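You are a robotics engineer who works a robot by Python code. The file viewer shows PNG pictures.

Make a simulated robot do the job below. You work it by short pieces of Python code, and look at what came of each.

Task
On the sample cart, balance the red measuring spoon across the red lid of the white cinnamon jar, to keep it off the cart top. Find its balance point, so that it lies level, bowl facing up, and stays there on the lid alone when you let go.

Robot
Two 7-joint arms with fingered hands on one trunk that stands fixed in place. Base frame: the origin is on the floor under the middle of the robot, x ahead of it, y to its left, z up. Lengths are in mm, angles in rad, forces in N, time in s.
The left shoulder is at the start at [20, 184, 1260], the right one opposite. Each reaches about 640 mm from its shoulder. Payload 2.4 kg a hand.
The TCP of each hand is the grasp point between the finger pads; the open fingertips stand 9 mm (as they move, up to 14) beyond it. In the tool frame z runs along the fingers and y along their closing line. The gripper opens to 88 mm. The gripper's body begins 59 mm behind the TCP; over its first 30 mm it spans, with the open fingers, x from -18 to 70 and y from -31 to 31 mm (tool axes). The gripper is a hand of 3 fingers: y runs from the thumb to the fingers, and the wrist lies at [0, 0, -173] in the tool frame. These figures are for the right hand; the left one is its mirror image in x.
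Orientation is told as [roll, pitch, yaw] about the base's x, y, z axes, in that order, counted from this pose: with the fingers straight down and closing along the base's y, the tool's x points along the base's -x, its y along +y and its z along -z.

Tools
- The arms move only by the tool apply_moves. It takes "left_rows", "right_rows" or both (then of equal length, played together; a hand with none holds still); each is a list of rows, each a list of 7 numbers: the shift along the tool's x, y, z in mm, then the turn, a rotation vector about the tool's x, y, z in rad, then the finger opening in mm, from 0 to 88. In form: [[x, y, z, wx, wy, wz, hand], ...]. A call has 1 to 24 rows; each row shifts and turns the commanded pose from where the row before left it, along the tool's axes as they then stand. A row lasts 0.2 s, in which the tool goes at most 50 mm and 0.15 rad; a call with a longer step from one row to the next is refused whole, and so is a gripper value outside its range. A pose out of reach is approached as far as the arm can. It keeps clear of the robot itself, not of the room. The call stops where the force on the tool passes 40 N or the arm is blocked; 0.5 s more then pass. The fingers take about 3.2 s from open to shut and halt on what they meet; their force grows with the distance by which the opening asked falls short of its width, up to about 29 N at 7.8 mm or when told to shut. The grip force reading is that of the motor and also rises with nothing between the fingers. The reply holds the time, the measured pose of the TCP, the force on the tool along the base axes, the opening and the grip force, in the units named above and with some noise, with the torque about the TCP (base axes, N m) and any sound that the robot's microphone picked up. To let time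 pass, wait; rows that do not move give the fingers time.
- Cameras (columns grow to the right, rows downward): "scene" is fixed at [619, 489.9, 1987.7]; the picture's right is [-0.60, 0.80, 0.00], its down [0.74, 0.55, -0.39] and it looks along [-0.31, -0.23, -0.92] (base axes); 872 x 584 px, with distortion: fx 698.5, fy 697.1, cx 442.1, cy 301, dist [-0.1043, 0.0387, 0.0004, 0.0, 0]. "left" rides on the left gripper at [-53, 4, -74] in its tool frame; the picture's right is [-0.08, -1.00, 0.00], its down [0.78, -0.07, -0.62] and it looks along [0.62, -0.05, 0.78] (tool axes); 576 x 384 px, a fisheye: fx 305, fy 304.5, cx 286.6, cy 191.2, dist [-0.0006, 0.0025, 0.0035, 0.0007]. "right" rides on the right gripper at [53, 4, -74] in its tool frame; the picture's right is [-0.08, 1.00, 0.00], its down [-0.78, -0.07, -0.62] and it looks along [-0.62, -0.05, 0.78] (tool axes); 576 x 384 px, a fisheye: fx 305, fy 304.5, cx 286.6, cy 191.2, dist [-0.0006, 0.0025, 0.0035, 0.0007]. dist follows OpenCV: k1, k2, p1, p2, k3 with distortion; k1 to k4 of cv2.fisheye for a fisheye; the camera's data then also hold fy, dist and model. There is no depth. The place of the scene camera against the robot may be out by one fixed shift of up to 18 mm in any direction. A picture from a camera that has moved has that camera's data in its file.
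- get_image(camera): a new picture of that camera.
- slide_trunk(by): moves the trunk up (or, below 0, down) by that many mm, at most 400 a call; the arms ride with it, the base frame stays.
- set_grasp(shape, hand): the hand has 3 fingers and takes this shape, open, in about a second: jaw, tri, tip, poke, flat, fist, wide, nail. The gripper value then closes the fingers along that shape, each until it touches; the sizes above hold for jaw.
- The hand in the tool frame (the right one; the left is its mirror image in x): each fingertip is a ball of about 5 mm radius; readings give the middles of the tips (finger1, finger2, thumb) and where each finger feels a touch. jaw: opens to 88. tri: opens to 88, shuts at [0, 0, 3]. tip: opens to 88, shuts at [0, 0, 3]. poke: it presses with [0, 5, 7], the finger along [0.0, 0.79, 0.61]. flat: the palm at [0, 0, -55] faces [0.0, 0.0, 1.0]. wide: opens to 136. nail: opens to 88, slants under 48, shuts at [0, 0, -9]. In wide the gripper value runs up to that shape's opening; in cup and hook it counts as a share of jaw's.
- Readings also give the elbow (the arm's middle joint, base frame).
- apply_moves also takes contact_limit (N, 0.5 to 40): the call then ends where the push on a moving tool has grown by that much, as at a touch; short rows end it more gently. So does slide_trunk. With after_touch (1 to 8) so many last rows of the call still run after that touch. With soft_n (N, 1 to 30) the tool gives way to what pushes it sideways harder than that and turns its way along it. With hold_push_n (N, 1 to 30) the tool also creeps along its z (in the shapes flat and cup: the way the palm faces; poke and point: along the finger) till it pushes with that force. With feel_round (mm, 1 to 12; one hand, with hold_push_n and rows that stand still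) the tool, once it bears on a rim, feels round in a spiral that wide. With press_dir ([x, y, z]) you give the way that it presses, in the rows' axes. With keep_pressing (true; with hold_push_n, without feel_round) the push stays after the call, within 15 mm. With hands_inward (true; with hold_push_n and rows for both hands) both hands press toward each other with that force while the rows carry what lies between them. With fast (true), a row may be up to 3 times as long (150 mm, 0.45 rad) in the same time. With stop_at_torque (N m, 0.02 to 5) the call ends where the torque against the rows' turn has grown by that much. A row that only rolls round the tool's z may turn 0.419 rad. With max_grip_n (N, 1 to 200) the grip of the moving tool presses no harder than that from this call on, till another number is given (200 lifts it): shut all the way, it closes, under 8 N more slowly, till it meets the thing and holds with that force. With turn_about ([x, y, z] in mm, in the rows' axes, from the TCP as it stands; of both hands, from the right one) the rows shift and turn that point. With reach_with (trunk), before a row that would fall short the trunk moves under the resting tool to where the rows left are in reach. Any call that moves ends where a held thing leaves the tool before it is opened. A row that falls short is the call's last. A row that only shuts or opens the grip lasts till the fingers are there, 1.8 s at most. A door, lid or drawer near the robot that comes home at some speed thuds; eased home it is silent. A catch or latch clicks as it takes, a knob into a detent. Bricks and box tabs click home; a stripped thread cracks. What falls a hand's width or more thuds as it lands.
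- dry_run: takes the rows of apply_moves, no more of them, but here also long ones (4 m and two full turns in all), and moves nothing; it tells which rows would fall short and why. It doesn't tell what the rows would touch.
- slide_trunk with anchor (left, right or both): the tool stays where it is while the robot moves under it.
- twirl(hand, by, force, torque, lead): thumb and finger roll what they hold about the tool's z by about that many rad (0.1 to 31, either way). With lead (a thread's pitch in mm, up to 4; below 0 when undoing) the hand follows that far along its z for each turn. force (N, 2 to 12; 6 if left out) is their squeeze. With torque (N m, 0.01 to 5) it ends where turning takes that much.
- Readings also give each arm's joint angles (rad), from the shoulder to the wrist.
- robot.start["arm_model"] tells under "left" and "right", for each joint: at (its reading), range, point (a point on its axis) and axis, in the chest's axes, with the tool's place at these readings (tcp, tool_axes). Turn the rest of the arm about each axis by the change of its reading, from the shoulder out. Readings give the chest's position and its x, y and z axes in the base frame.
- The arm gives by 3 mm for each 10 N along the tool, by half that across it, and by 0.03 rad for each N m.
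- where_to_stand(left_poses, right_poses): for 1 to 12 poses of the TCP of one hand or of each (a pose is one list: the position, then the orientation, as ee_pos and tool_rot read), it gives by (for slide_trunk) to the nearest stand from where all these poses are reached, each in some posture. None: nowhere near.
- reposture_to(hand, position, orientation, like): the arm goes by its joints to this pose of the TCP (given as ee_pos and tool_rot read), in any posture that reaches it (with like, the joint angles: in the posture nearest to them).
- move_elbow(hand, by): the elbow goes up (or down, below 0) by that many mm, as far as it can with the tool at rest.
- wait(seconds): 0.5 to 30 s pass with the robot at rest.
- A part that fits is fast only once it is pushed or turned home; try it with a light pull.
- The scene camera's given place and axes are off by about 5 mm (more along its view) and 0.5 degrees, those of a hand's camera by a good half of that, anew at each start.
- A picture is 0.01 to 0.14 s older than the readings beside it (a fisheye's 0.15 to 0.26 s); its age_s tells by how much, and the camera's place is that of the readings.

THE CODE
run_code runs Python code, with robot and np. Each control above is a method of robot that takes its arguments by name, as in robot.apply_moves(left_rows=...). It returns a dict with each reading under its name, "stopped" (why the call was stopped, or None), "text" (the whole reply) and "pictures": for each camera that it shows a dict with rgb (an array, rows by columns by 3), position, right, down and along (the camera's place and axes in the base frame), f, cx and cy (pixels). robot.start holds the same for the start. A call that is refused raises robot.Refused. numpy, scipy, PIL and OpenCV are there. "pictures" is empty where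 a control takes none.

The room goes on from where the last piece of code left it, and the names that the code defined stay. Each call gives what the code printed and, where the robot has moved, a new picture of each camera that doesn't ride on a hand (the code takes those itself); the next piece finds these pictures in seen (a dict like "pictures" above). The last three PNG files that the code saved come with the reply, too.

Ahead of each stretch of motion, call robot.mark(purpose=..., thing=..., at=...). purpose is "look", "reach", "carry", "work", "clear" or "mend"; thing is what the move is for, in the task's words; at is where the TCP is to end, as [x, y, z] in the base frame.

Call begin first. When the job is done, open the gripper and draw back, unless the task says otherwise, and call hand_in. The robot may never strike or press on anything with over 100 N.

Request:
begin()

```text
The code runs in /workdir/runs/start0.
time: 0.0
left_ee_pos: [85.8, 380.4, 1366.0]
left_tool_rot: [0.0, -0.001, -0.001]
left_wrist_force: [-0.9, 0.3, 0.8]
left_torque: [-0.01, 0.01, 0.03]
left_width: 88.0
left_finger_force: 0.0
left_shape: jaw
left_fingertips: [[-7.8, 49.4, 3.8], [7.6, 48.3, 2.9], [0.3, -49.1, 2.9]]
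left_joint angles: [2.482, -0.091, -2.07, 1.679, 0.55, -1.841, -0.421]
left_elbow: [152.9, 185.5, 1457.2]
right_ee_pos: [324.5, 16.0, 1358.2]
right_tool_rot: [-0.001, -0.001, 0.002]
right_wrist_force: [-1.1, -0.2, 0.5]
right_torque: [-0.04, 0.03, -0.01]
right_width: 87.9
right_finger_force: 0.0
right_shape: jaw
right_fingertips: [[8.2, 49.0, 3.9], [-8.2, 49.1, 4.2], [-0.6, -50.0, 3.5]]
right_joint angles: [2.447, -0.201, 1.093, 0.606, 2.576, 1.953, 2.36]
right_elbow: [173.9, -114.6, 1428.8]
trunk travel left (down, up): [-473.0, 357.0]
chest position: [0.6, 0.2, 1260.5]
chest axes: [[1.0, 0.0004, -0.0002], [-0.0004, 1.0, -0.0001], [0.0002, 0.0001, 1.0]]
at 0 s; pictures: scene
```

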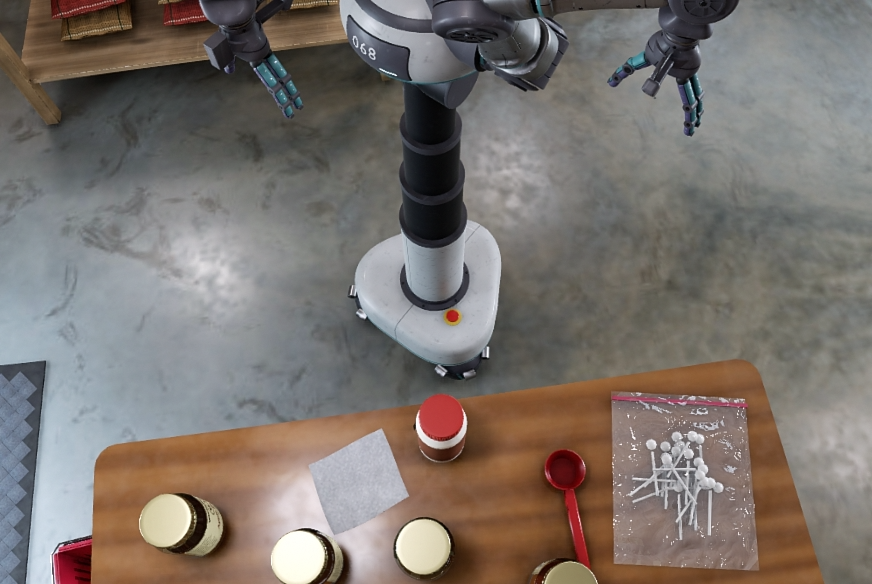

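```python
from PIL import Image
import cv2
print(robot.start.keys())
for k,v in robot.start.items():
    if k not in('pictures','text'): print(k,v)
def grab(c):
    r=robot.get_image(camera=c)
    return r['pictures'][c]
P={}
for c in ['scene','left','right']:
    p=grab(c);P[c]=p
    print(c,{k:v for k,v in p.items() if k!='rgb'})
    
im=Image.fromarray(P['scene']['rgb']).crop((380,370,660,584)).resize((1400,1070),Image.BICUBIC);im.save('s.png')
Image.fromarray(P['left']['rgb']).resize((1152,768),Image.BICUBIC).save('l.png')
Image.fromarray(P['right']['rgb']).resize((1152,768),Image.BICUBIC).save('r.png')
```

```text
dict_keys(['stopped', 'text', 'time', 'left_ee_pos', 'left_tool_rot', 'left_wrist_force', 'left_torque', 'left_width', 'left_finger_force', 'left_shape', 'left_fingertips', 'left_joint angles', 'left_elbow', 'right_ee_pos', 'right_tool_rot', 'right_wrist_force', 'right_torque', 'right_width', 'right_finger_force', 'right_shape', 'right_fingertips', 'right_joint angles', 'right_elbow', 'trunk travel left (down, up)', 'chest position', 'chest axes', 'pictures', 'arm_model'])
stopped None
time 0.0
left_ee_pos [85.8, 380.4, 1366.0]
left_tool_rot [0.0, -0.001, -0.001]
left_wrist_force [-0.9, 0.3, 0.8]
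left_torque [-0.01, 0.01, 0.03]
left_width 88.0
left_finger_force 0.0
left_shape jaw
left_fingertips [[-7.8, 49.4, 3.8], [7.6, 48.3, 2.9], [0.3, -49.1, 2.9]]
left_joint angles [2.482, -0.091, -2.07, 1.679, 0.55, -1.841, -0.421]
left_elbow [152.9, 185.5, 1457.2]
right_ee_pos [324.5, 16.0, 1358.2]
right_tool_rot [-0.001, -0.001, 0.002]
right_wrist_force [-1.1, -0.2, 0.5]
right_torque [-0.04, 0.03, -0.01]
right_width 87.9
right_finger_force 0.0
right_shape jaw
right_fingertips [[8.2, 49.0, 3.9], [-8.2, 49.1, 4.2], [-0.6, -50.0, 3.5]]
right_joint angles [2.447, -0.201, 1.093, 0.606, 2.576, 1.953, 2.36]
right_elbow [173.9, -114.6, 1428.8]
trunk travel left (down, up) [-473.0, 357.0]
chest position [0.6, 0.2, 1260.5]
chest axes [[1.0, 0.0004, -0.0002], [-0.0004, 1.0, -0.0001], [0.0002, 0.0001, 1.0]]
arm_model {'left': {'at': [2.48273, -0.09006, -2.06909, 1.67866, 0.55048, -1.84167, -0.4208], 'range': [[-1.15192, 2.96706], [-0.40143, 2.56563], [-2.56563, 2.56563], [0.03491, 2.51327], [-2.86234, 2.86234], [-2.00713, 2.00713], [-3.00197, 3.00197]], 'point': [[19.7, 123.0, 0.2], [19.7, 184.2, 0.3], [63.5, 177.7, 56.8], [156.9, 185.6, 197.9], [144.1, 247.8, 238.4], [85.1, 379.9, 278.7], [85.1, 379.9, 223.7]], 'axis': [[0.0, -1.0, -0.0001], [-0.7908, -0.0001, 0.6121], [-0.6096, 0.0901, -0.7875], [-0.7209, -0.4761, 0.5036], [0.3933, -0.8794, -0.2684], [0.9129, 0.4081, 0.0004], [0.0, -0.001, 1.0]], 'slides': [False, False, False, False, False, False, False], 'tcp': [85.1, 380.0, 105.6], 'tool_axes': [[-1.0, 0.0004, 0.0], [0.0004, 1.0, 0.001], [0.0, 0.001, -1.0]]}, 'right': {'at': [2.44643, -0.20124, 1.09223, 0.60545, 2.57576, 1.9532, 2.36056], 'range': [[-1.15192, 2.96706], [-0.40143, 2.56563], [-2.56563, 2.56563], [0.03491, 2.51327], [-2.86234, 2.86234], [-2.00713, 2.00713], [-3.00197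, 3.00197]], 'point': [[19.7, -123.3, 0.2], [19.7, -184.5, 0.2], [64.8, -170.1, 54.2], [176.1, -113.9, 168.9], [226.4, -83.0, 215.8], [324.4, 16.0, 271.9], [324.4, 16.0, 216.9]], 'axis': [[0.0, -1.0, -0.0001], [0.7681, 0.0001, -0.6404], [0.6275, 0.1998, 0.7526], [-0.7407, 0.4512, 0.4978], [0.6526, 0.6593, 0.3734], [-0.7109, 0.7033, 0.0006], [-0.0002, 0.0006, -1.0]], 'slides': [False, False, False, False, False, False, False], 'tcp': [324.4, 16.1, 98.8], 'tool_axes': [[-1.0, -0.0011, 0.0002], [-0.0011, 1.0, 0.0006], [-0.0002, 0.0006, -1.0]]}}
scene {'position': array([ 619. ,  489.9, 1987.7]), 'right': array([-0.5964,  0.8027,  0.    ]), 'down': array([ 0.7383,  0.5486, -0.3924]), 'along': array([-0.3149, -0.234 , -0.9198]), 'f': 698.5, 'cx': 442.1, 'cy': 301.0, 'fy': 697.1, 'dist': array([-0.1043,  0.0387,  0.0004,  0.    ,  0.    ]), 'model': 'radial', 'age_s': 0.083}
left {'position': array([ 137.7,  385.6, 1438.9]), 'right': array([ 8.470e-02, -9.964e-01, -2.000e-04]), 'down': array([-0.7811, -0.0664,  0.6209]), 'along': array([-0.6187, -0.0525, -0.7839]), 'f': 305.0, 'cx': 286.6, 'cy': 191.2, 'fy': 304.5, 'dist': array([-0.0006,  0.0025,  0.0035,  0.0007]), 'model': 'fisheye', 'age_s': 0.194}
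right {'position': array([ 272.2,   21.3, 1433.3]), 'right': array([8.250e-02, 9.966e-01, 9.000e-04]), 'down': array([ 0.7822, -0.0654,  0.6197]), 'along': array([ 0.6175, -0.0504, -0.7849]), 'f': 305.0, 'cx': 286.6, 'cy': 191.2, 'fy': 304.5, 'dist': array([-0.0006,  0.0025,  0.0035,  0.0007]), 'model': 'fisheye', 'age_s': 0.185}
at 0 s; pictures: s.png, l.png, r.png
```

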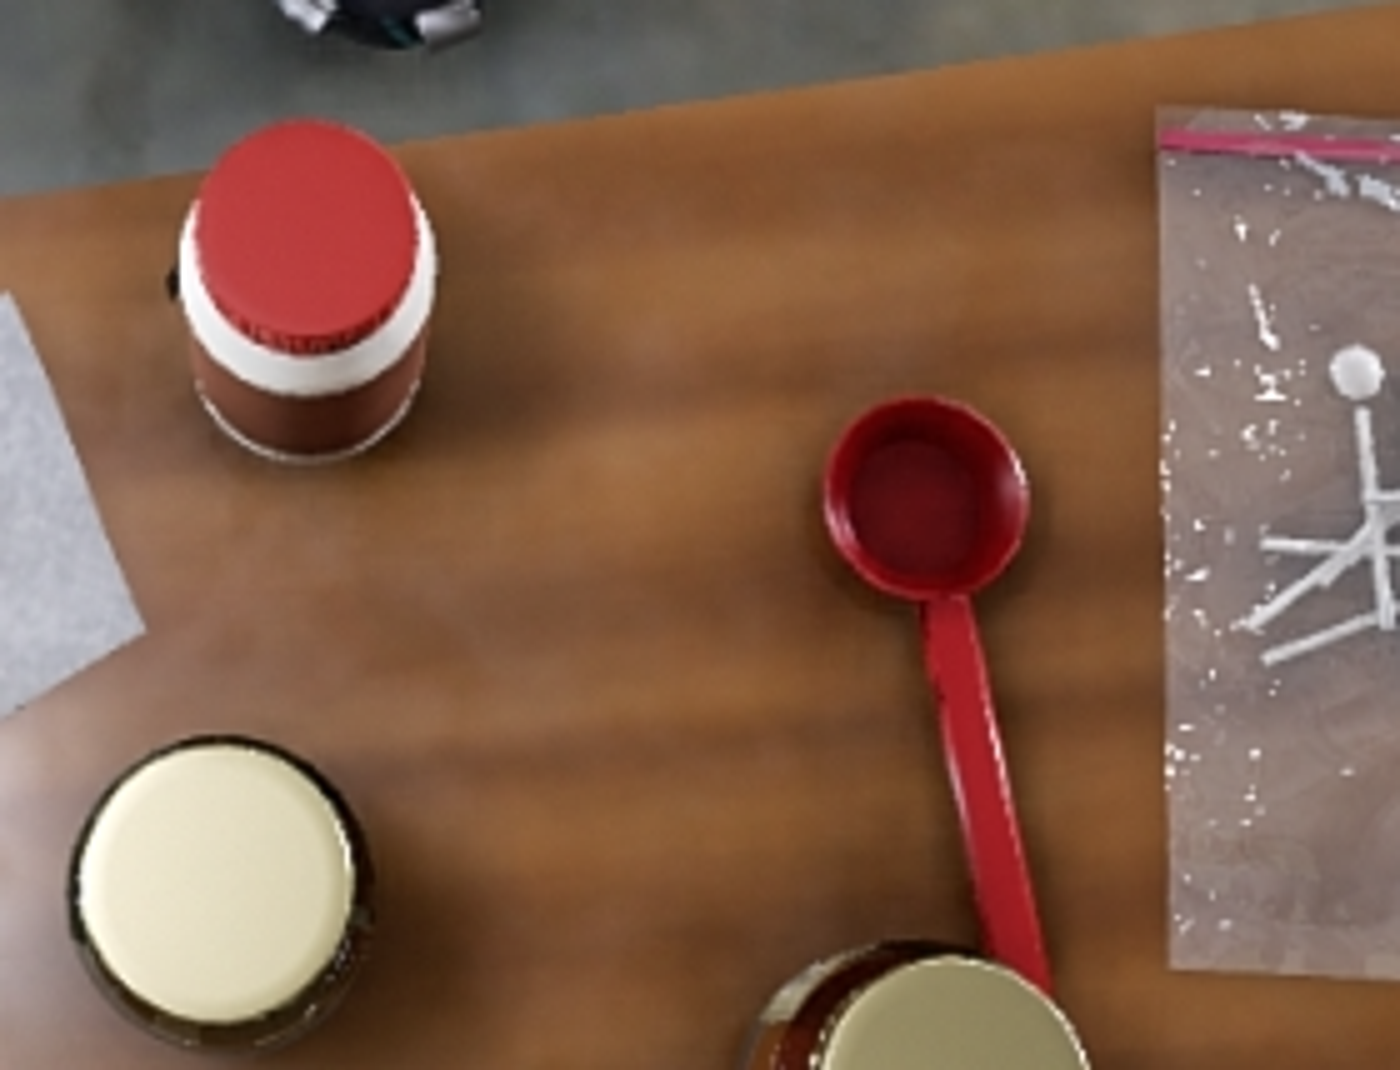

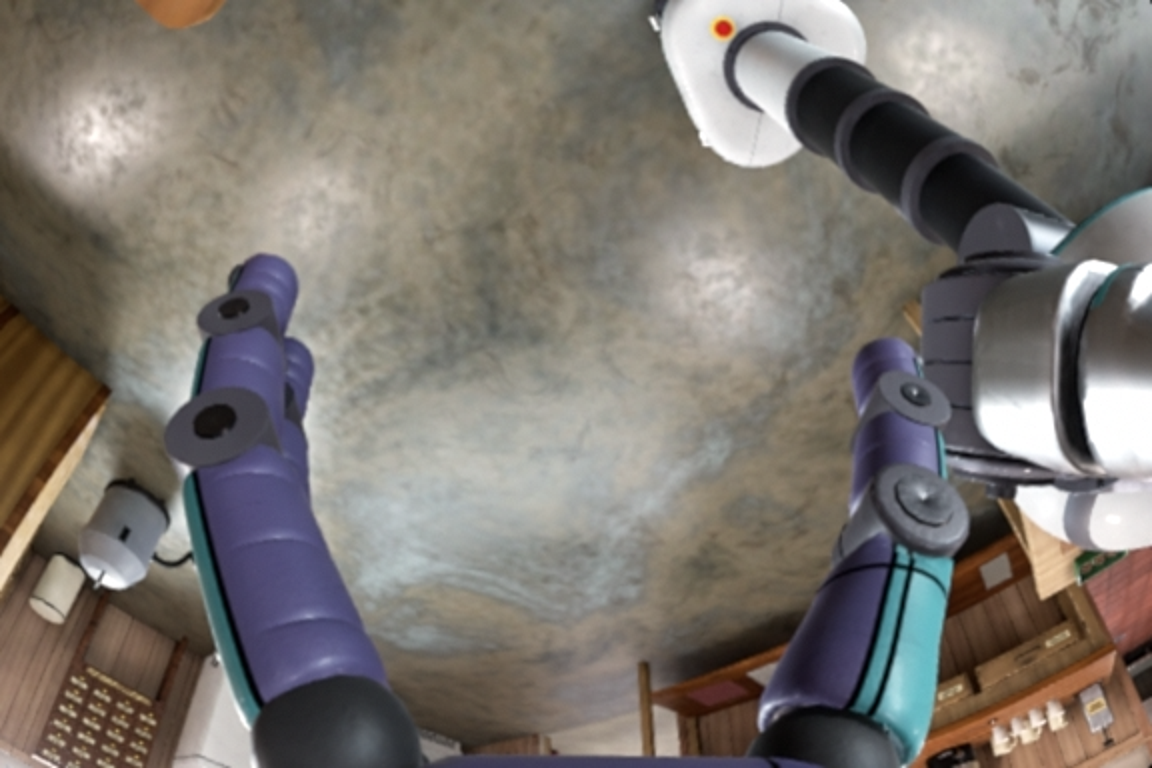

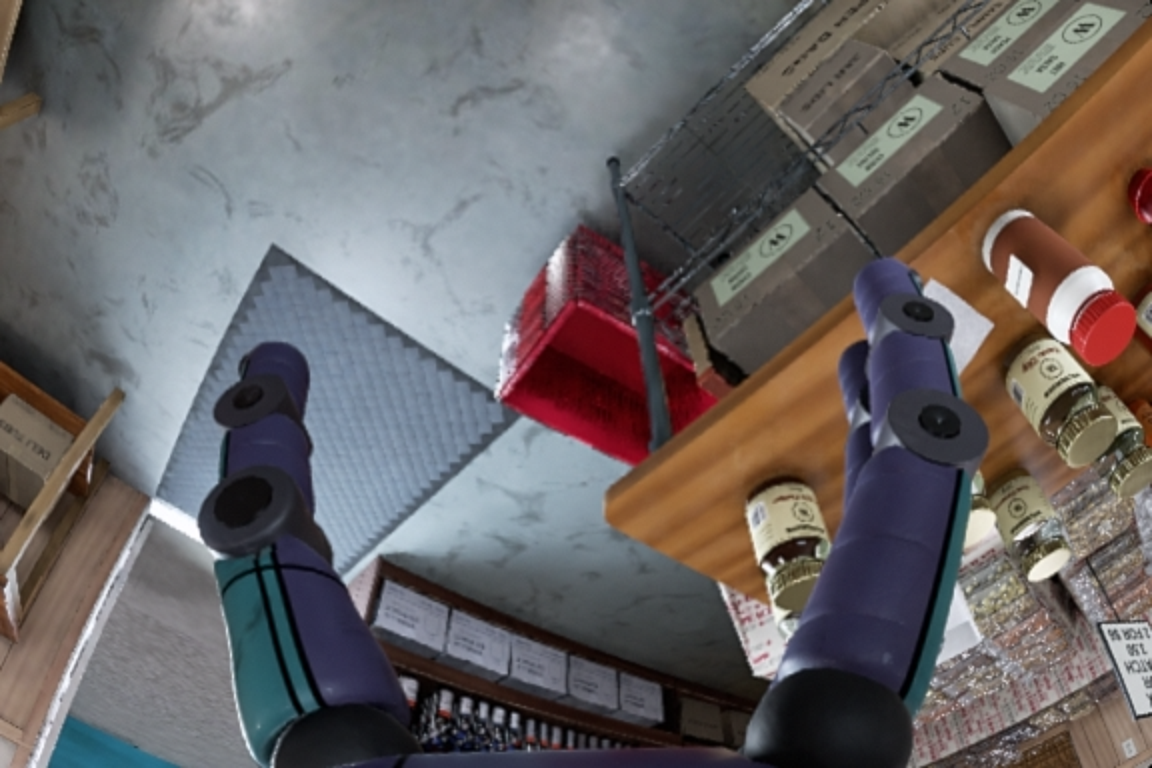

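```python
from scipy.spatial.transform import Rotation as Rot
def K(p): return np.array([[p['f'],0,p['cx']],[0,p['fy'],p['cy']],[0,0,1.]])
def ray(p,uv):
    a=np.array(uv,float).reshape(-1,1,2)
    if p['model']=='fisheye':
        xd=(a[:,0,0]-p['cx'])/p['f'];yd=(a[:,0,1]-p['cy'])/p['fy'];rd=np.hypot(xd,yd)+1e-12
        th=rd.copy();k=p['dist']
        for i in range(20):
            f=th*(1+k[0]*th**2+k[1]*th**4+k[2]*th**6+k[3]*th**8)-rd
            df=1+3*k[0]*th**2+5*k[1]*th**4+7*k[2]*th**6+9*k[3]*th**8
            th-=f/df
        d=np.stack([np.sin(th)*xd/rd,np.sin(th)*yd/rd,np.cos(th)],1)
    else:
        n=cv2.undistortPoints(a,K(p),np.array(p['dist'])).reshape(-1,2)
        d=np.c_[n,np.ones(len(n))]
    M=np.stack([p['right'],p['down'],p['along']])
    d=d@M; d/=np.linalg.norm(d,axis=1,keepdims=True)
    return d[0] if np.ndim(uv)==1 else d
def proj(p,X):
    X=np.array(X,float);one=X.ndim==1
    M=np.stack([p['right'],p['down'],p['along']])
    c=(X.reshape(-1,3)-p['position'])@M.T
    if p['model']=='fisheye':
        r=np.hypot(c[:,0],c[:,1])+1e-12;th=np.arctan2(r,c[:,2]);k=p['dist']
        td=th*(1+k[0]*th**2+k[1]*th**4+k[2]*th**6+k[3]*th**8)
        uv=np.c_[p['f']*td*c[:,0]/r+p['cx'],p['fy']*td*c[:,1]/r+p['cy']]
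    else:
        uv=cv2.projectPoints(c.reshape(-1,1,3),np.zeros(3),np.zeros(3),K(p),np.array(p['dist']))[0].reshape(-1,2)
    return uv[0] if one else uv
def onz(p,uv,z):
    d=ray(p,uv);t=(z-p['position'][2])/d[...,2]
    return p['position']+d*np.array(t)[...,None]
def tri(obs):
    A=np.zeros((3,3));b=np.zeros(3)
    for p,uv in obs:
        d=ray(p,uv);M=np.eye(3)-np.outer(d,d);A+=M;b+=M@p['position']
    X=np.linalg.solve(A,b)
    return X,[np.round(proj(p,X)-uv,1) for p,uv in obs]
np.set_printoptions(precision=2,suppress=True)
S=P['scene'];R0=P['right']
print('lid',tri([(S,(441,415.5)),(R0,(554.5,166.5))]))
print('cart corner',tri([(S,(100,450)),(R0,(303,246))]))
print('napkin',tri([(S,(409,496)),(R0,(497,162))]),tri([(S,(382,428.5)),(R0,(465,139.5))]))
Image.fromarray(R0['rgb']).crop((426,60,576,260)).resize((900,1200),Image.BICUBIC).save('r.png')
Image.fromarray(S['rgb']).resize((1744,1168),Image.BICUBIC).save('s.png')
```

```text
lid (array([ 461.21,  370.04, 1176.51]), [array([-0.7,  0.3]), array([ 0.4, -0.5])])
cart corner (array([ 754.84,    5.64, 1020.02]), [array([9.7, 2.5]), array([-4.9,  4.2])])
napkin (array([ 546.91,  381.62, 1038.97]), [array([0., 0.]), array([-0., -0.])]) (array([ 497.72,  295.65, 1039.98]), [array([-0.8,  0.2]), array([ 0.4, -0.5])])
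at 0 s; pictures: r.png, s.png
```

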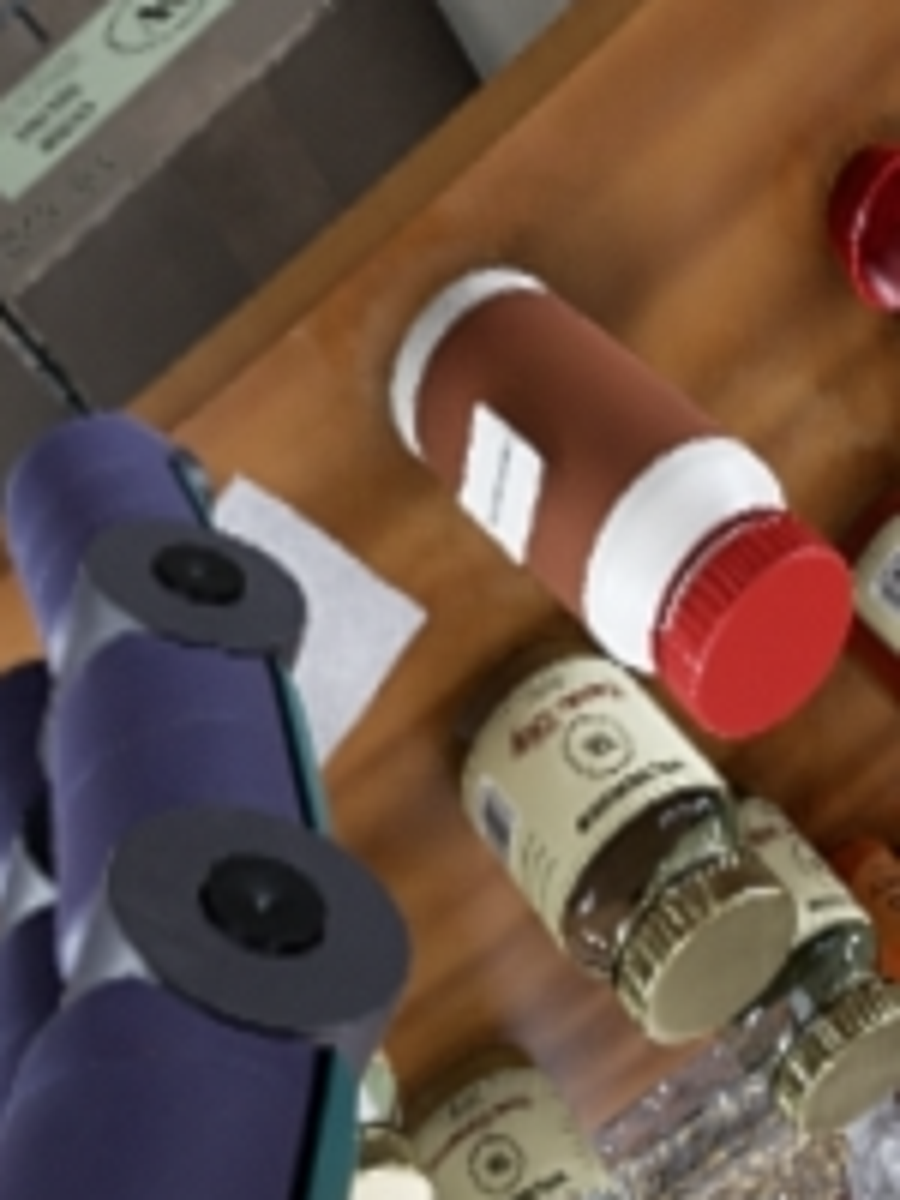

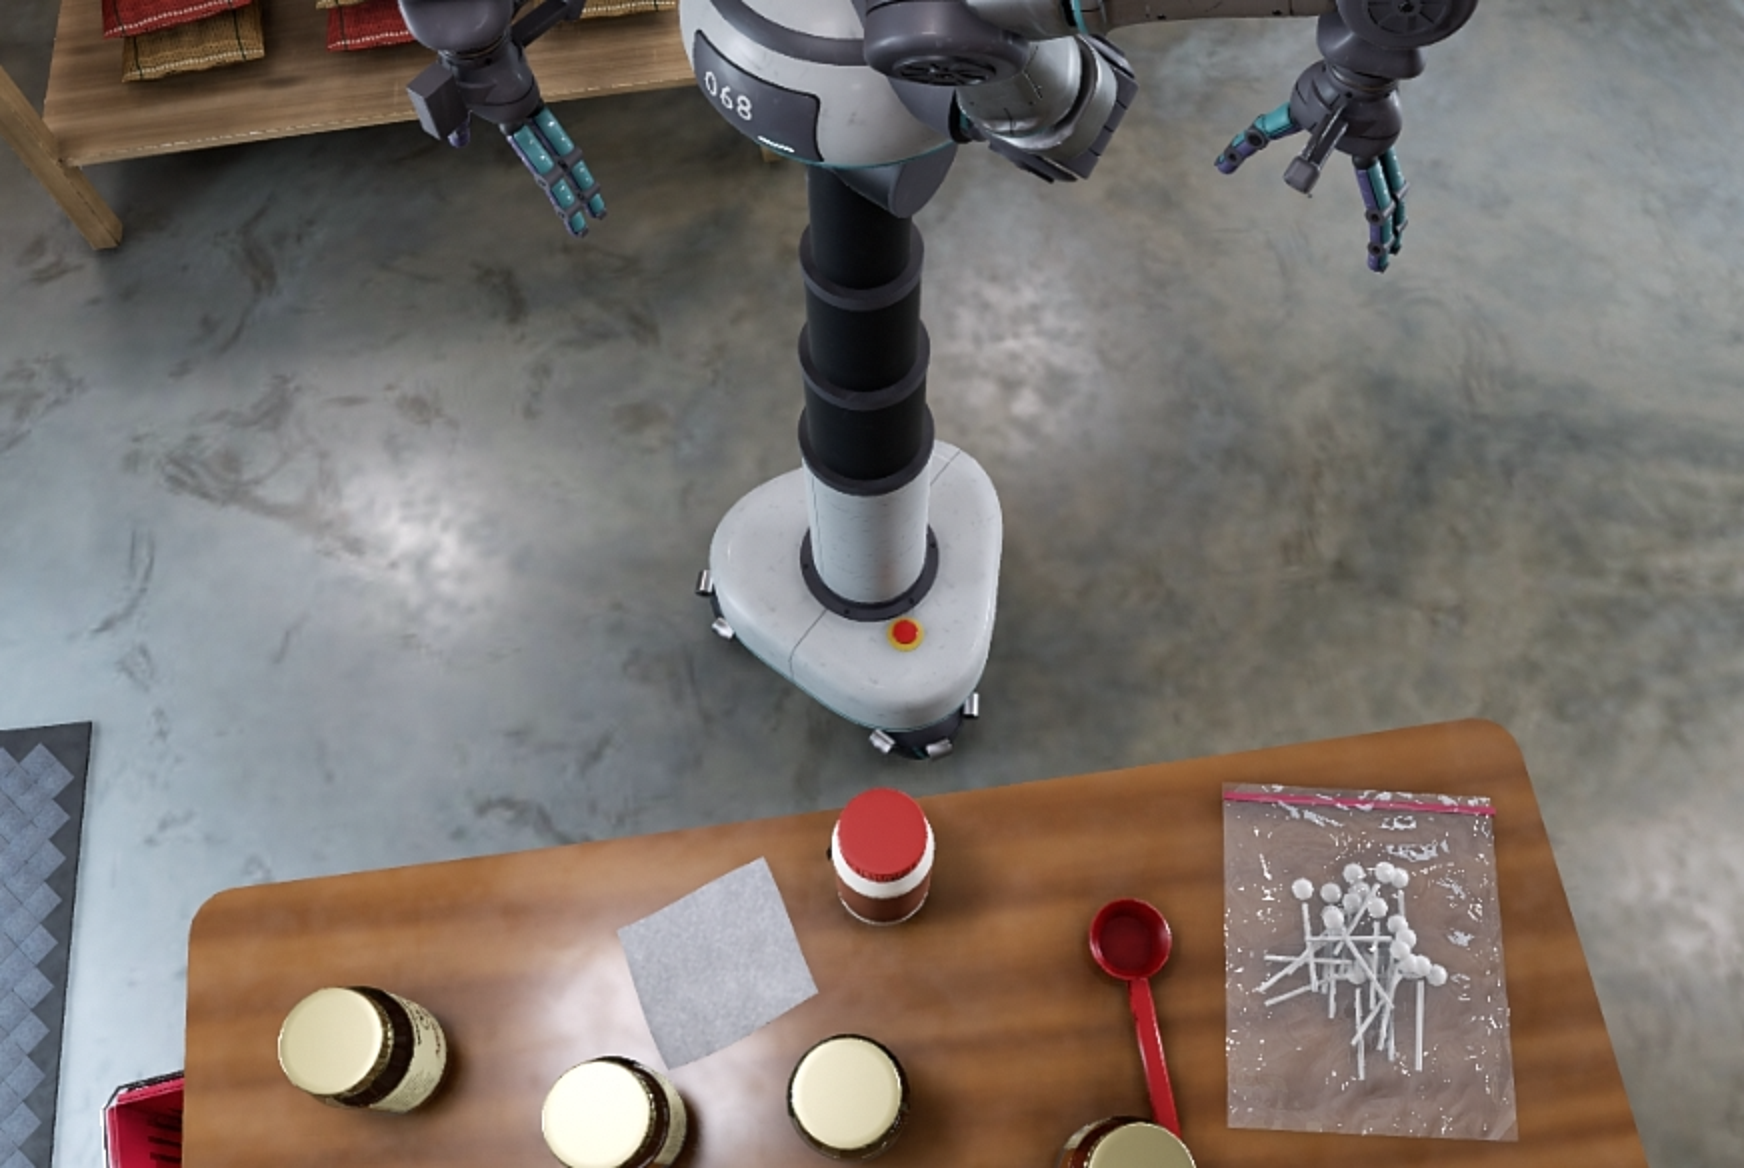

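```python
def c(u,v): return (380+u/5-0.4,370+v/5-0.4)
for n,uv,z in [('bowl c',c(926,498),1062),('bowl l',c(824,498),1062),('bowl r',c(1029,498),1062),('bowl t',c(926,395),1062),('bowl b',c(926,601),1062),('bot c',c(914,503),1041),('bot l',c(850,503),1041),('bot r',c(979,503),1041),
  ('h0l',c(921,605),1061),('h0r',c(969,597),1061),('h1l',c(983,940),1061),('h1r',c(1040,932),1061),('h2',c(1052,995),1061),
  ('lid l',c(196,228),1176),('lid r',c(417,228),1176),('lid t',c(307,119),1176),('lid b',c(307,338),1176),
  ('jar near',(570,588),1150),('jar mid',(423,546),1150),('jar2',(298,557),1150),('bag1',(612,392),1040),('bag2',(614,563),1040),('edge',(600,378),1040),('edge',(300,421),1040)]:
    print(n,onz(S,uv,z))
print(tri([(S,(423,546)),(R0,(426+718/6,60+965/6))]))
```

```text
bowl c [ 399.37  528.03 1062.  ]
bowl l [ 415.3   506.25 1062.  ]
bowl r [ 383.27  550.11 1062.  ]
bowl t [ 376.42  513.07 1062.  ]
bowl b [ 421.88  542.73 1062.  ]
bot c [ 397.44  527.01 1041.  ]
bot l [ 407.65  513.03 1041.  ]
bot r [ 387.05  541.23 1041.  ]
h0l [ 423.3   542.29 1061.  ]
h0r [ 414.14  551.35 1061.  ]
h1l [ 484.38  601.26 1061.  ]
h1r [ 474.23  611.98 1061.  ]
h2 [ 485.36  622.75 1061.  ]
lid l [ 475.77  349.1  1176.  ]
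lid r [ 444.56  391.1  1176.  ]
lid t [ 438.66  354.24 1176.  ]
lid b [ 481.24  385.92 1176.  ]
jar near [ 529.22  602.97 1150.  ]
jar mid [ 590.78  441.64 1150.  ]
jar2 [ 686.76  334.74 1150.  ]
bag1 [ 263.89  523.97 1040.  ]
bag2 [ 458.19  647.41 1040.  ]
edge [ 256.48  499.35 1040.  ]
edge [ 556.92  198.85 1040.  ]
(array([ 590.91,  442.2 , 1157.88]), [array([0.1, 0. ]), array([-0.,  0.])])
at 0 s; pictures: none, as the robot has not moved
```

```python
from scipy.spatial.transform import Slerp
R00=np.diag([-1.,1,-1])
def Rm(rpy): return Rot.from_euler('xyz',rpy).as_matrix()@R00
def rpy_of(R): return Rot.from_matrix(R@R00).as_euler('xyz')
def rows_from(p0,Ra,poses):
    rows=[];p=np.array(p0,float);R=Ra
    for q,Rq,w in poses:
        d=R.T@(np.array(q)-p);rv=Rot.from_matrix(R.T@Rq).as_rotvec()
        rows.append([*map(float,d),*map(float,rv),float(w)]);p=np.array(q,float);R=Rq
    return rows
def seg(p0,Ra,p1,Rb,w0,w1,n,ease=False,ctrl=None):
    sl=Slerp([0,1],Rot.from_matrix([Ra,Rb]));out=[]
    p0=np.array(p0,float);p1=np.array(p1,float)
    for i in range(1,n+1):
        t=i/n
        if ease: t=0.5*t+0.5*(3*t*t-2*t**3)
        q=p0+(p1-p0)*t if ctrl is None else (1-t)**2*p0+2*t*(1-t)*np.array(ctrl)+t*t*p1
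        out.append((q,sl(min(t,1)).as_matrix(),w0+(w1-w0)*t))
    return out
def show(r,h='left'):
    print('t',r.get('time'),'stopped',r['stopped'])
    for k,v in r.items():
        if k.startswith(h) or k in('chest position',) or 'sound' in k: print(' ',k,v)
def avg(cn,n=6):
    ps=[grab(cn) for i in range(n)];p=dict(ps[-1])
    p['rgb']=np.clip(np.mean([q['rgb'].astype(float) for q in ps],0)+.5,0,255).astype(np.uint8)
    for k in('position','right','down','along'): p[k]=np.mean([q[k] for q in ps],0)
    return p
st=robot.start
yaw=np.radians(44.6)
for t in (25,30,35,40,45,50):
    o=[0,-np.radians(t),yaw]
    for g in ([432,561,1060],[399,528,1055]):
        rows=rows_from(st['left_ee_pos'],Rm(st['left_tool_rot']),[([330,480,1240],Rm(o),88),(g,Rm(o),88)])
        print(t,g,robot.dry_run(left_rows=rows)['text'])
S=avg('scene',10)
Image.fromarray(S['rgb']).crop((520,435,620,584)).resize((800,1192),Image.BICUBIC).save('s.png')
```

```text
25 [432, 561, 1060] left hand would fall short: row 2 (row 2: the arm is stretched; short by 34.0 mm and 0.0 rad; no clear posture reaches the last pose from here; it does with the tool turned by [0.367, -0.367, 0.0] rad about the base axes; with reach_with the robot looks for a place from which the rows are in reach)
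left fingertips at the last pose, as now bent (base frame): [[403.0, 602.0, 1060.0], [392.0, 592.0, 1053.0], [467.0, 527.0, 1056.0]]
25 [399, 528, 1055] every row is in reach
left fingertips at the last pose, as now bent (base frame): [[370.0, 569.0, 1055.0], [359.0, 559.0, 1048.0], [434.0, 494.0, 1052.0]]
30 [432, 561, 1060] left hand would fall short: row 2 (row 2: the arm is stretched; short by 15.0 mm and 0.0 rad; no clear posture reaches the last pose from here; it does with the tool turned by [0.367, -0.367, 0.0] rad about the base axes; with reach_with the robot looks for a place from which the rows are in reach)
left fingertips at the last pose, as now bent (base frame): [[403.0, 602.0, 1061.0], [393.0, 592.0, 1053.0], [467.0, 527.0, 1057.0]]
30 [399, 528, 1055] every row is in reach
left fingertips at the last pose, as now bent (base frame): [[370.0, 569.0, 1056.0], [360.0, 559.0, 1048.0], [434.0, 494.0, 1052.0]]
35 [432, 561, 1060] every row is in reach
left fingertips at the last pose, as now bent (base frame): [[402.0, 602.0, 1062.0], [393.0, 593.0, 1052.0], [467.0, 527.0, 1057.0]]
35 [399, 528, 1055] every row is in reach
left fingertips at the last pose, as now bent (base frame): [[370.0, 569.0, 1056.0], [360.0, 560.0, 1047.0], [434.0, 494.0, 1052.0]]
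40 [432, 561, 1060] every row is in reach
left fingertips at the last pose, as now bent (base frame): [[402.0, 602.0, 1062.0], [394.0, 593.0, 1052.0], [468.0, 527.0, 1057.0]]
40 [399, 528, 1055] every row is in reach
left fingertips at the last pose, as now bent (base frame): [[369.0, 569.0, 1057.0], [361.0, 560.0, 1047.0], [435.0, 494.0, 1052.0]]
45 [432, 561, 1060] every row is in reach
left fingertips at the last pose, as now bent (base frame): [[402.0, 602.0, 1063.0], [394.0, 594.0, 1052.0], [468.0, 527.0, 1057.0]]
45 [399, 528, 1055] every row is in reach
left fingertips at the last pose, as now bent (base frame): [[369.0, 569.0, 1058.0], [361.0, 561.0, 1047.0], [435.0, 494.0, 1052.0]]
50 [432, 561, 1060] every row is in reach
left fingertips at the last pose, as now bent (base frame): [[402.0, 601.0, 1064.0], [395.0, 594.0, 1051.0], [468.0, 527.0, 1057.0]]
50 [399, 528, 1055] every row is in reach
left fingertips at the last pose, as now bent (base frame): [[369.0, 568.0, 1059.0], [362.0, 561.0, 1046.0], [435.0, 494.0, 1052.0]]
at 0 s; pictures: scene, s.png
```

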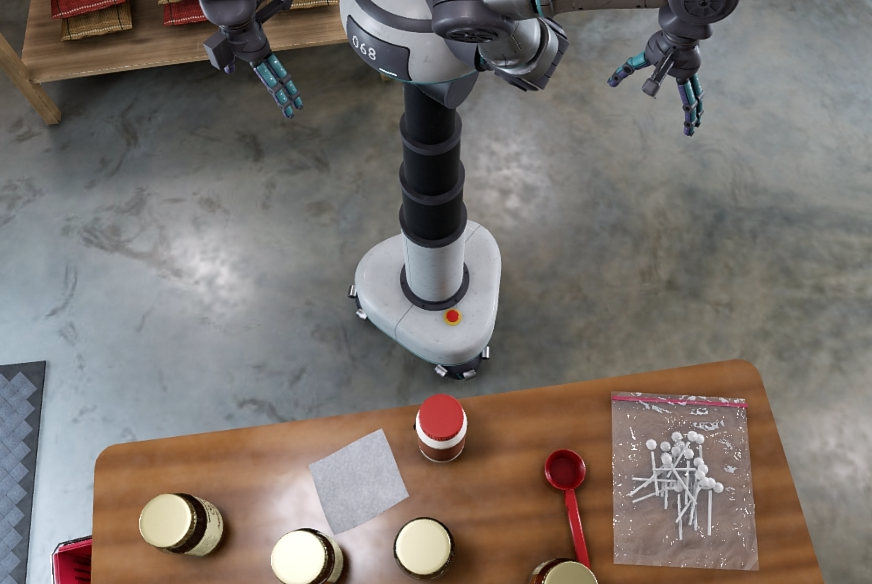

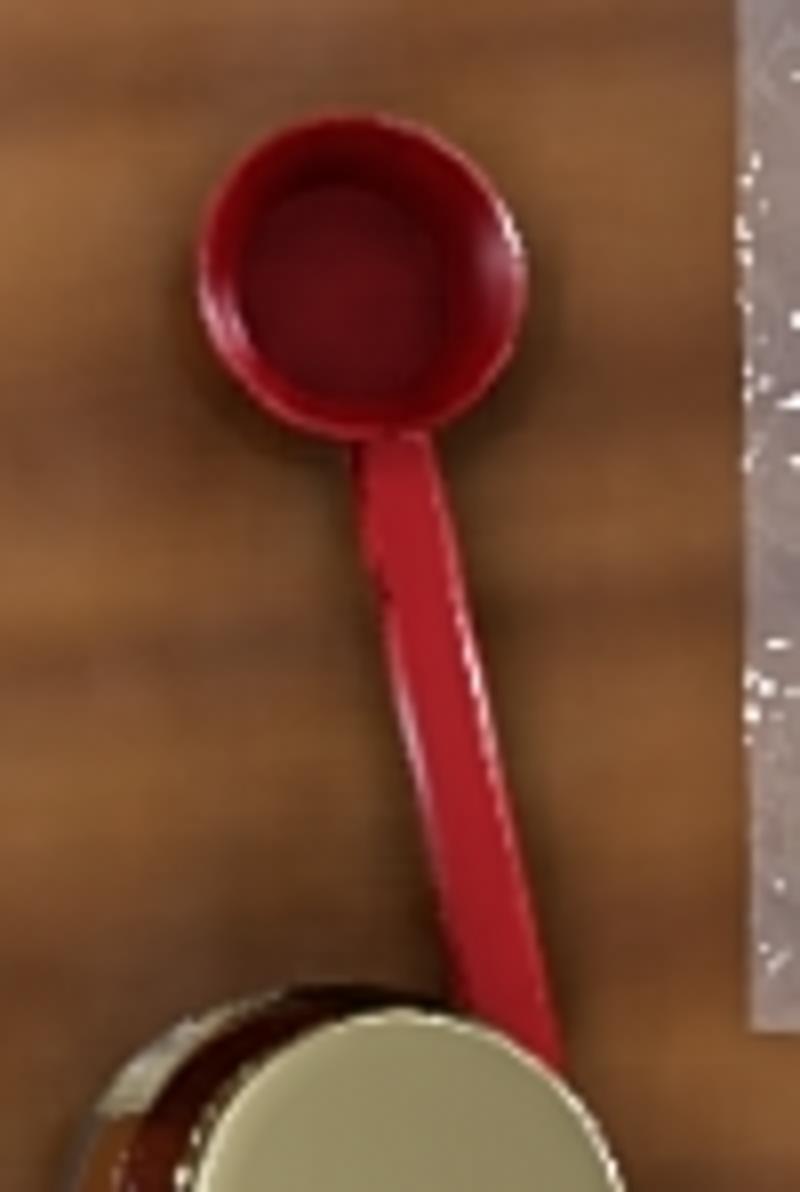

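```python
RG=Rm([0,-np.radians(40),yaw])
A=np.array([335,480,1225.])
p0=np.array(st['left_ee_pos']);Ra=Rm(st['left_tool_rot'])
poses=seg(p0,Ra,A,RG,88,76,11,ease=True,ctrl=[240,420,1330])
rows=rows_from(p0,Ra,poses)
print(np.array(rows))
d=robot.dry_run(left_rows=rows+rows_from(A,RG,seg(A,RG,[432,561,1060],RG,76,76,6)));print(d['text'])
if 'every row is in reach' in d['text']:
    robot.mark(purpose='reach',thing='red measuring spoon',at=[432,561,1060])
    r=robot.apply_moves(left_rows=rows);show(r)
    L1=avg('left');print({k:v for k,v in L1.items() if k!='rgb'})
    Image.fromarray(L1['rgb']).resize((1728,1152),Image.BICUBIC).save('l.png')
```

```text
[[-17.41   4.61   4.35  -0.02  -0.04  -0.04  87.31]
 [-22.96   5.36   7.58  -0.02  -0.05  -0.06  86.39]
 [-26.45   5.04  11.67  -0.03  -0.06  -0.07  85.27]
 [-27.76   3.8   16.26  -0.03  -0.07  -0.08  84.02]
 [-26.89   1.99  20.77  -0.03  -0.07  -0.08  82.68]
 [-24.11   0.02  24.53  -0.03  -0.07  -0.08  81.32]
 [-19.93  -1.71  26.93  -0.03  -0.07  -0.08  79.98]
 [-15.02  -2.89  27.53  -0.03  -0.07  -0.08  78.73]
 [-10.15  -3.39  26.09  -0.03  -0.06  -0.07  77.61]
 [ -5.96  -3.23  22.57  -0.02  -0.05  -0.06  76.69]
 [ -2.87  -2.55  17.08  -0.02  -0.04  -0.04  76.  ]]
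every row is in reach
left fingertips at the last pose, as now bent (base frame): [[402.0, 602.0, 1062.0], [394.0, 593.0, 1052.0], [468.0, 527.0, 1057.0]]
t 2.7 stopped None
  left_ee_pos [335.9, 481.2, 1224.5]
  left_tool_rot [0.001, -0.697, 0.781]
  left_wrist_force [-0.6, 0.5, 0.0]
  left_torque [-0.03, 0.03, 0.0]
  left_width 74.6
  left_finger_force 0.1
  left_shape jaw
  left_fingertips [[-8.2, 43.1, 2.7], [7.9, 42.7, 2.7], [0.5, -44.2, 2.9]]
  left_joint angles [1.946, -0.126, -1.59, 1.745, 1.751, -1.127, 0.6]
  left_elbow [245.6, 180.1, 1346.8]
  left joints allow a turn about the tool's z of [4.189, -2.443]
  chest position [0.6, 0.3, 1259.0]
{'position': array([ 327.6,  479.2, 1314.3]), 'right': array([ 0.75, -0.66,  0.05]), 'down': array([-0.66, -0.75, -0.02]), 'along': array([ 0.06, -0.02, -1.  ]), 'f': 305.0, 'cx': 286.6, 'cy': 191.2, 'fy': 304.5, 'dist': array([-0.,  0.,  0.,  0.]), 'model': 'fisheye', 'age_s': 0.206}
at 3 s; pictures: scene, l.png
```

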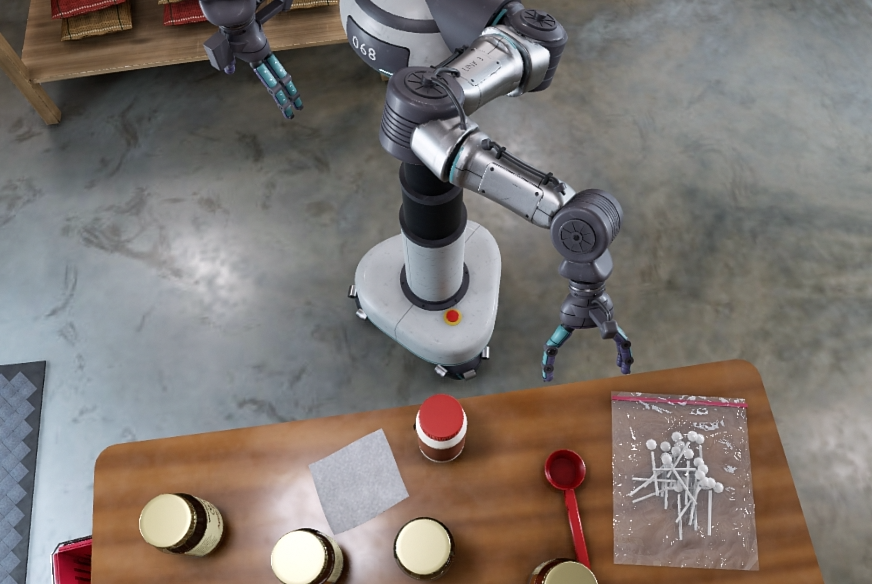

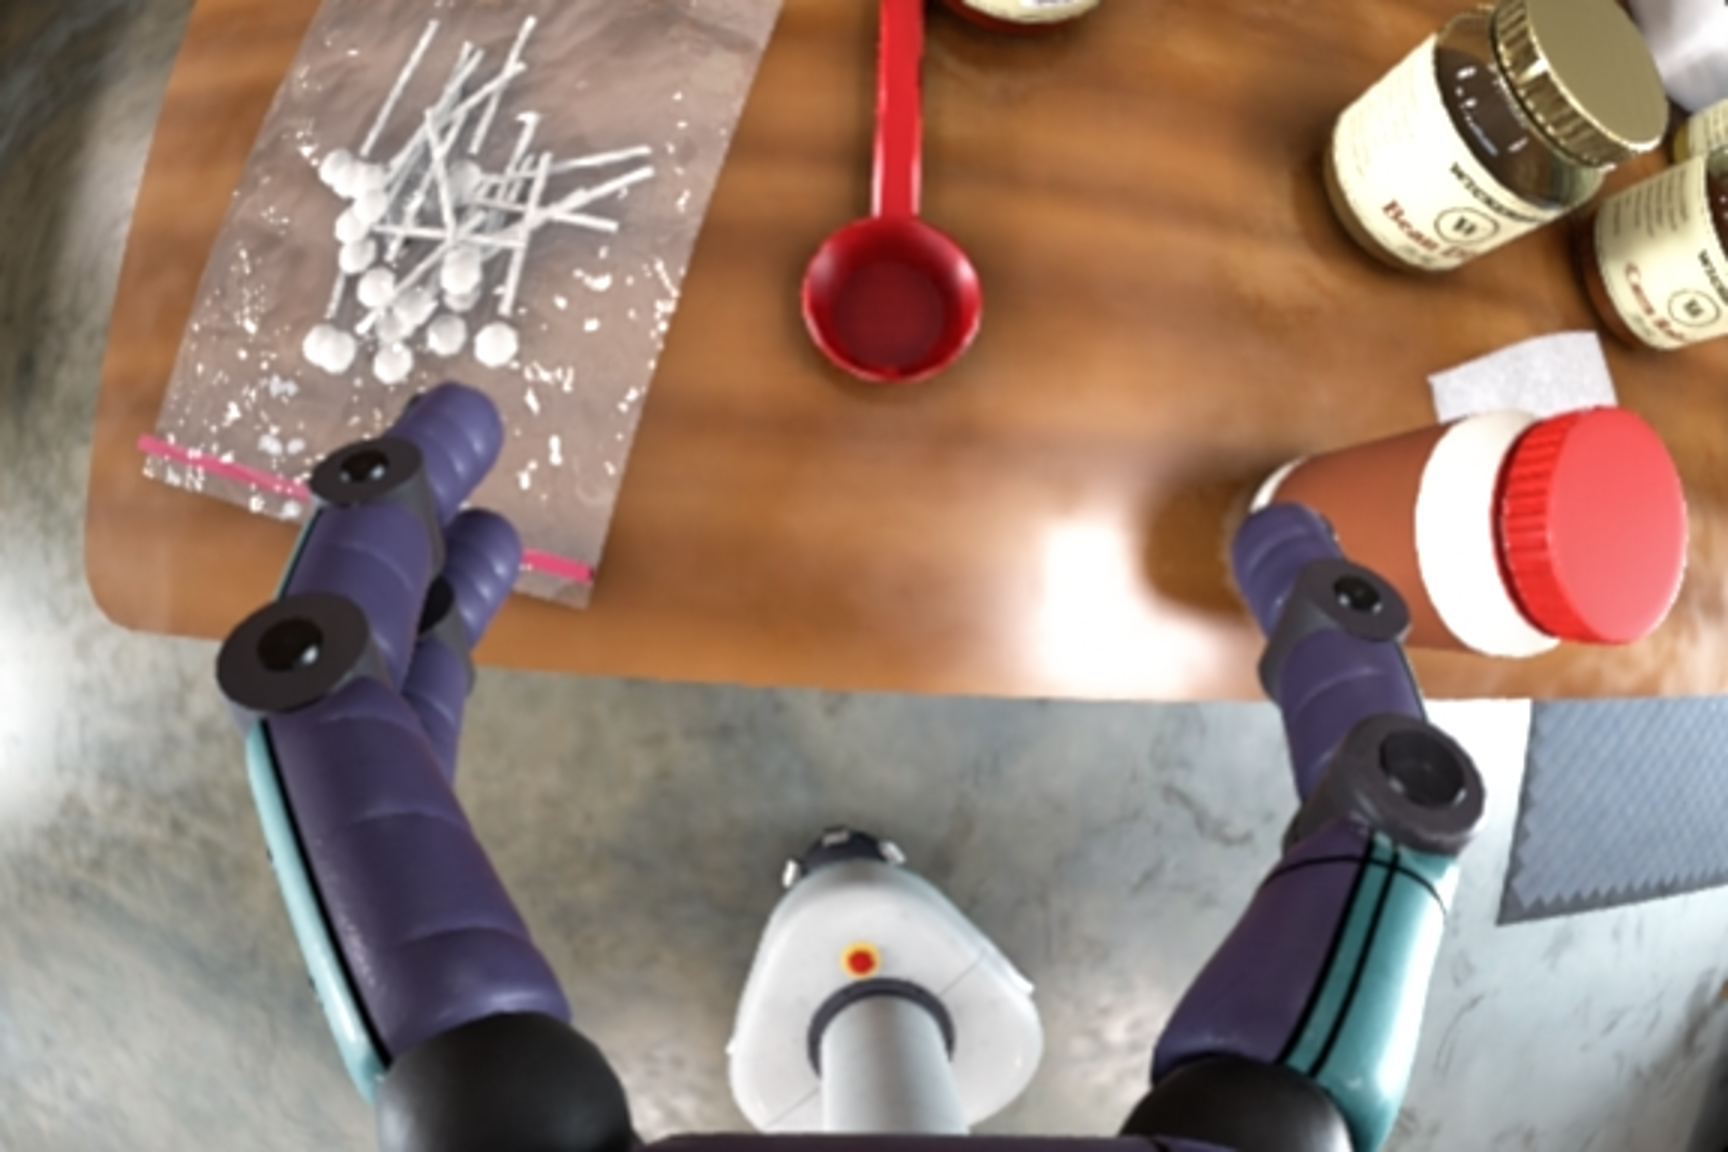

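```python
from scipy.optimize import least_squares
from scipy.ndimage import map_coordinates, gaussian_filter
def l3(u,v): return ((u+.5)/3-.5,(v+.5)/3-.5)
print('bowl',tri([(S,c(926,498)),(L1,l3(892,299))]))
print('bottom',tri([(S,c(914,503)),(L1,l3(888,313))]))
print('lid',tri([(S,(441,415.5)),(L1,l3(1620,526))]),tri([(R0,(554.5,166.5)),(L1,l3(1620,526))]))
print('napkin',tri([(S,(409,496)),(L1,l3(1428,377))]),tri([(R0,(497,162)),(L1,l3(1428,377))]))
print('bag',tri([(S,c(1160,140)),(L1,l3(592,573))]),tri([(S,(747,405.3)),(L1,l3(139,442))]))
def redness(p):
    a=p['rgb'].astype(float)
    return (a[...,0]-1.0*a[...,1]-0.0*a[...,2])/(a.sum(2)+20)
def redmask(p):
    hsv=cv2.cvtColor(p['rgb'],cv2.COLOR_RGB2HSV).astype(int)
    return ((hsv[...,0]<5)|(hsv[...,0]>170))&(hsv[...,1]>120)
def crop(p,box,s,name,marks=[]):
    im=np.array(Image.fromarray(p['rgb']).crop(box).resize(((box[2]-box[0])*s,(box[3]-box[1])*s),Image.BICUBIC))
    for X,col in marks:
        for uv in np.atleast_2d(proj(p,X)):
            cv2.circle(im,(int(round((uv[0]-box[0]+.5)*s-.5)),int(round((uv[1]-box[1]+.5)*s-.5))),2,col,-1)
    Image.fromarray(im).save(name)
def circ(cn,r,n=36,nrm=(0,0,1)):
    nrm=np.array(nrm,float);nrm/=np.linalg.norm(nrm);a=np.cross([0,1,0],nrm);a/=np.linalg.norm(a);b=np.cross(nrm,a)
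    t=np.linspace(0,2*np.pi,n,endpoint=False)
    return np.array(cn)+r*(np.outer(np.cos(t),a)+np.outer(np.sin(t),b))
tips=np.array(r['left_ee_pos'])+np.array(r['left_fingertips'])@Rm(r['left_tool_rot']).T
S1=avg('scene')
crop(S1,(520,300,660,400),8,'s.png',[(tips,(0,255,0))])
crop(L1,(237,0,357,140),8,'l.png',[(circ([399.4,528,1062],27),(0,255,0))])
crop(L1,(100,100,576,240),3,'l2.png',[(circ([460.2,370,1176],26.2),(0,255,0)),(tips,(0,255,0))])
```

```text
bowl (array([ 400.23,  527.81, 1065.51]), [array([-0.1,  0. ]), array([-0.1, -0. ])])
bottom (array([ 400.11,  527.07, 1053.13]), [array([0.4, 0.2]), array([0.5, 0.4])])
lid (array([ 462.24,  373.96, 1175.95]), [array([1.5, 3.1]), array([2. , 5.8])]) (array([ 465.7 ,  375.68, 1172.42]), [array([0.1, 0.4]), array([-0.7,  0.6])])
napkin (array([ 548.12,  386.1 , 1040.07]), [array([2.1, 2.7]), array([2. , 3.5])]) (array([ 552.96,  388.37, 1032.58]), [array([0.1, 0.7]), array([-0.9,  0.8])])
bag (array([ 286.83,  524.2 , 1078.1 ]), [array([-1.9,  0.1]), array([-3.1, -0.8])]) (array([ 167.85,  692.37, 1033.65]), [array([-1.4,  2.7]), array([-2.6,  2.4])])
at 3 s; pictures: s.png, l.png, l2.png
```

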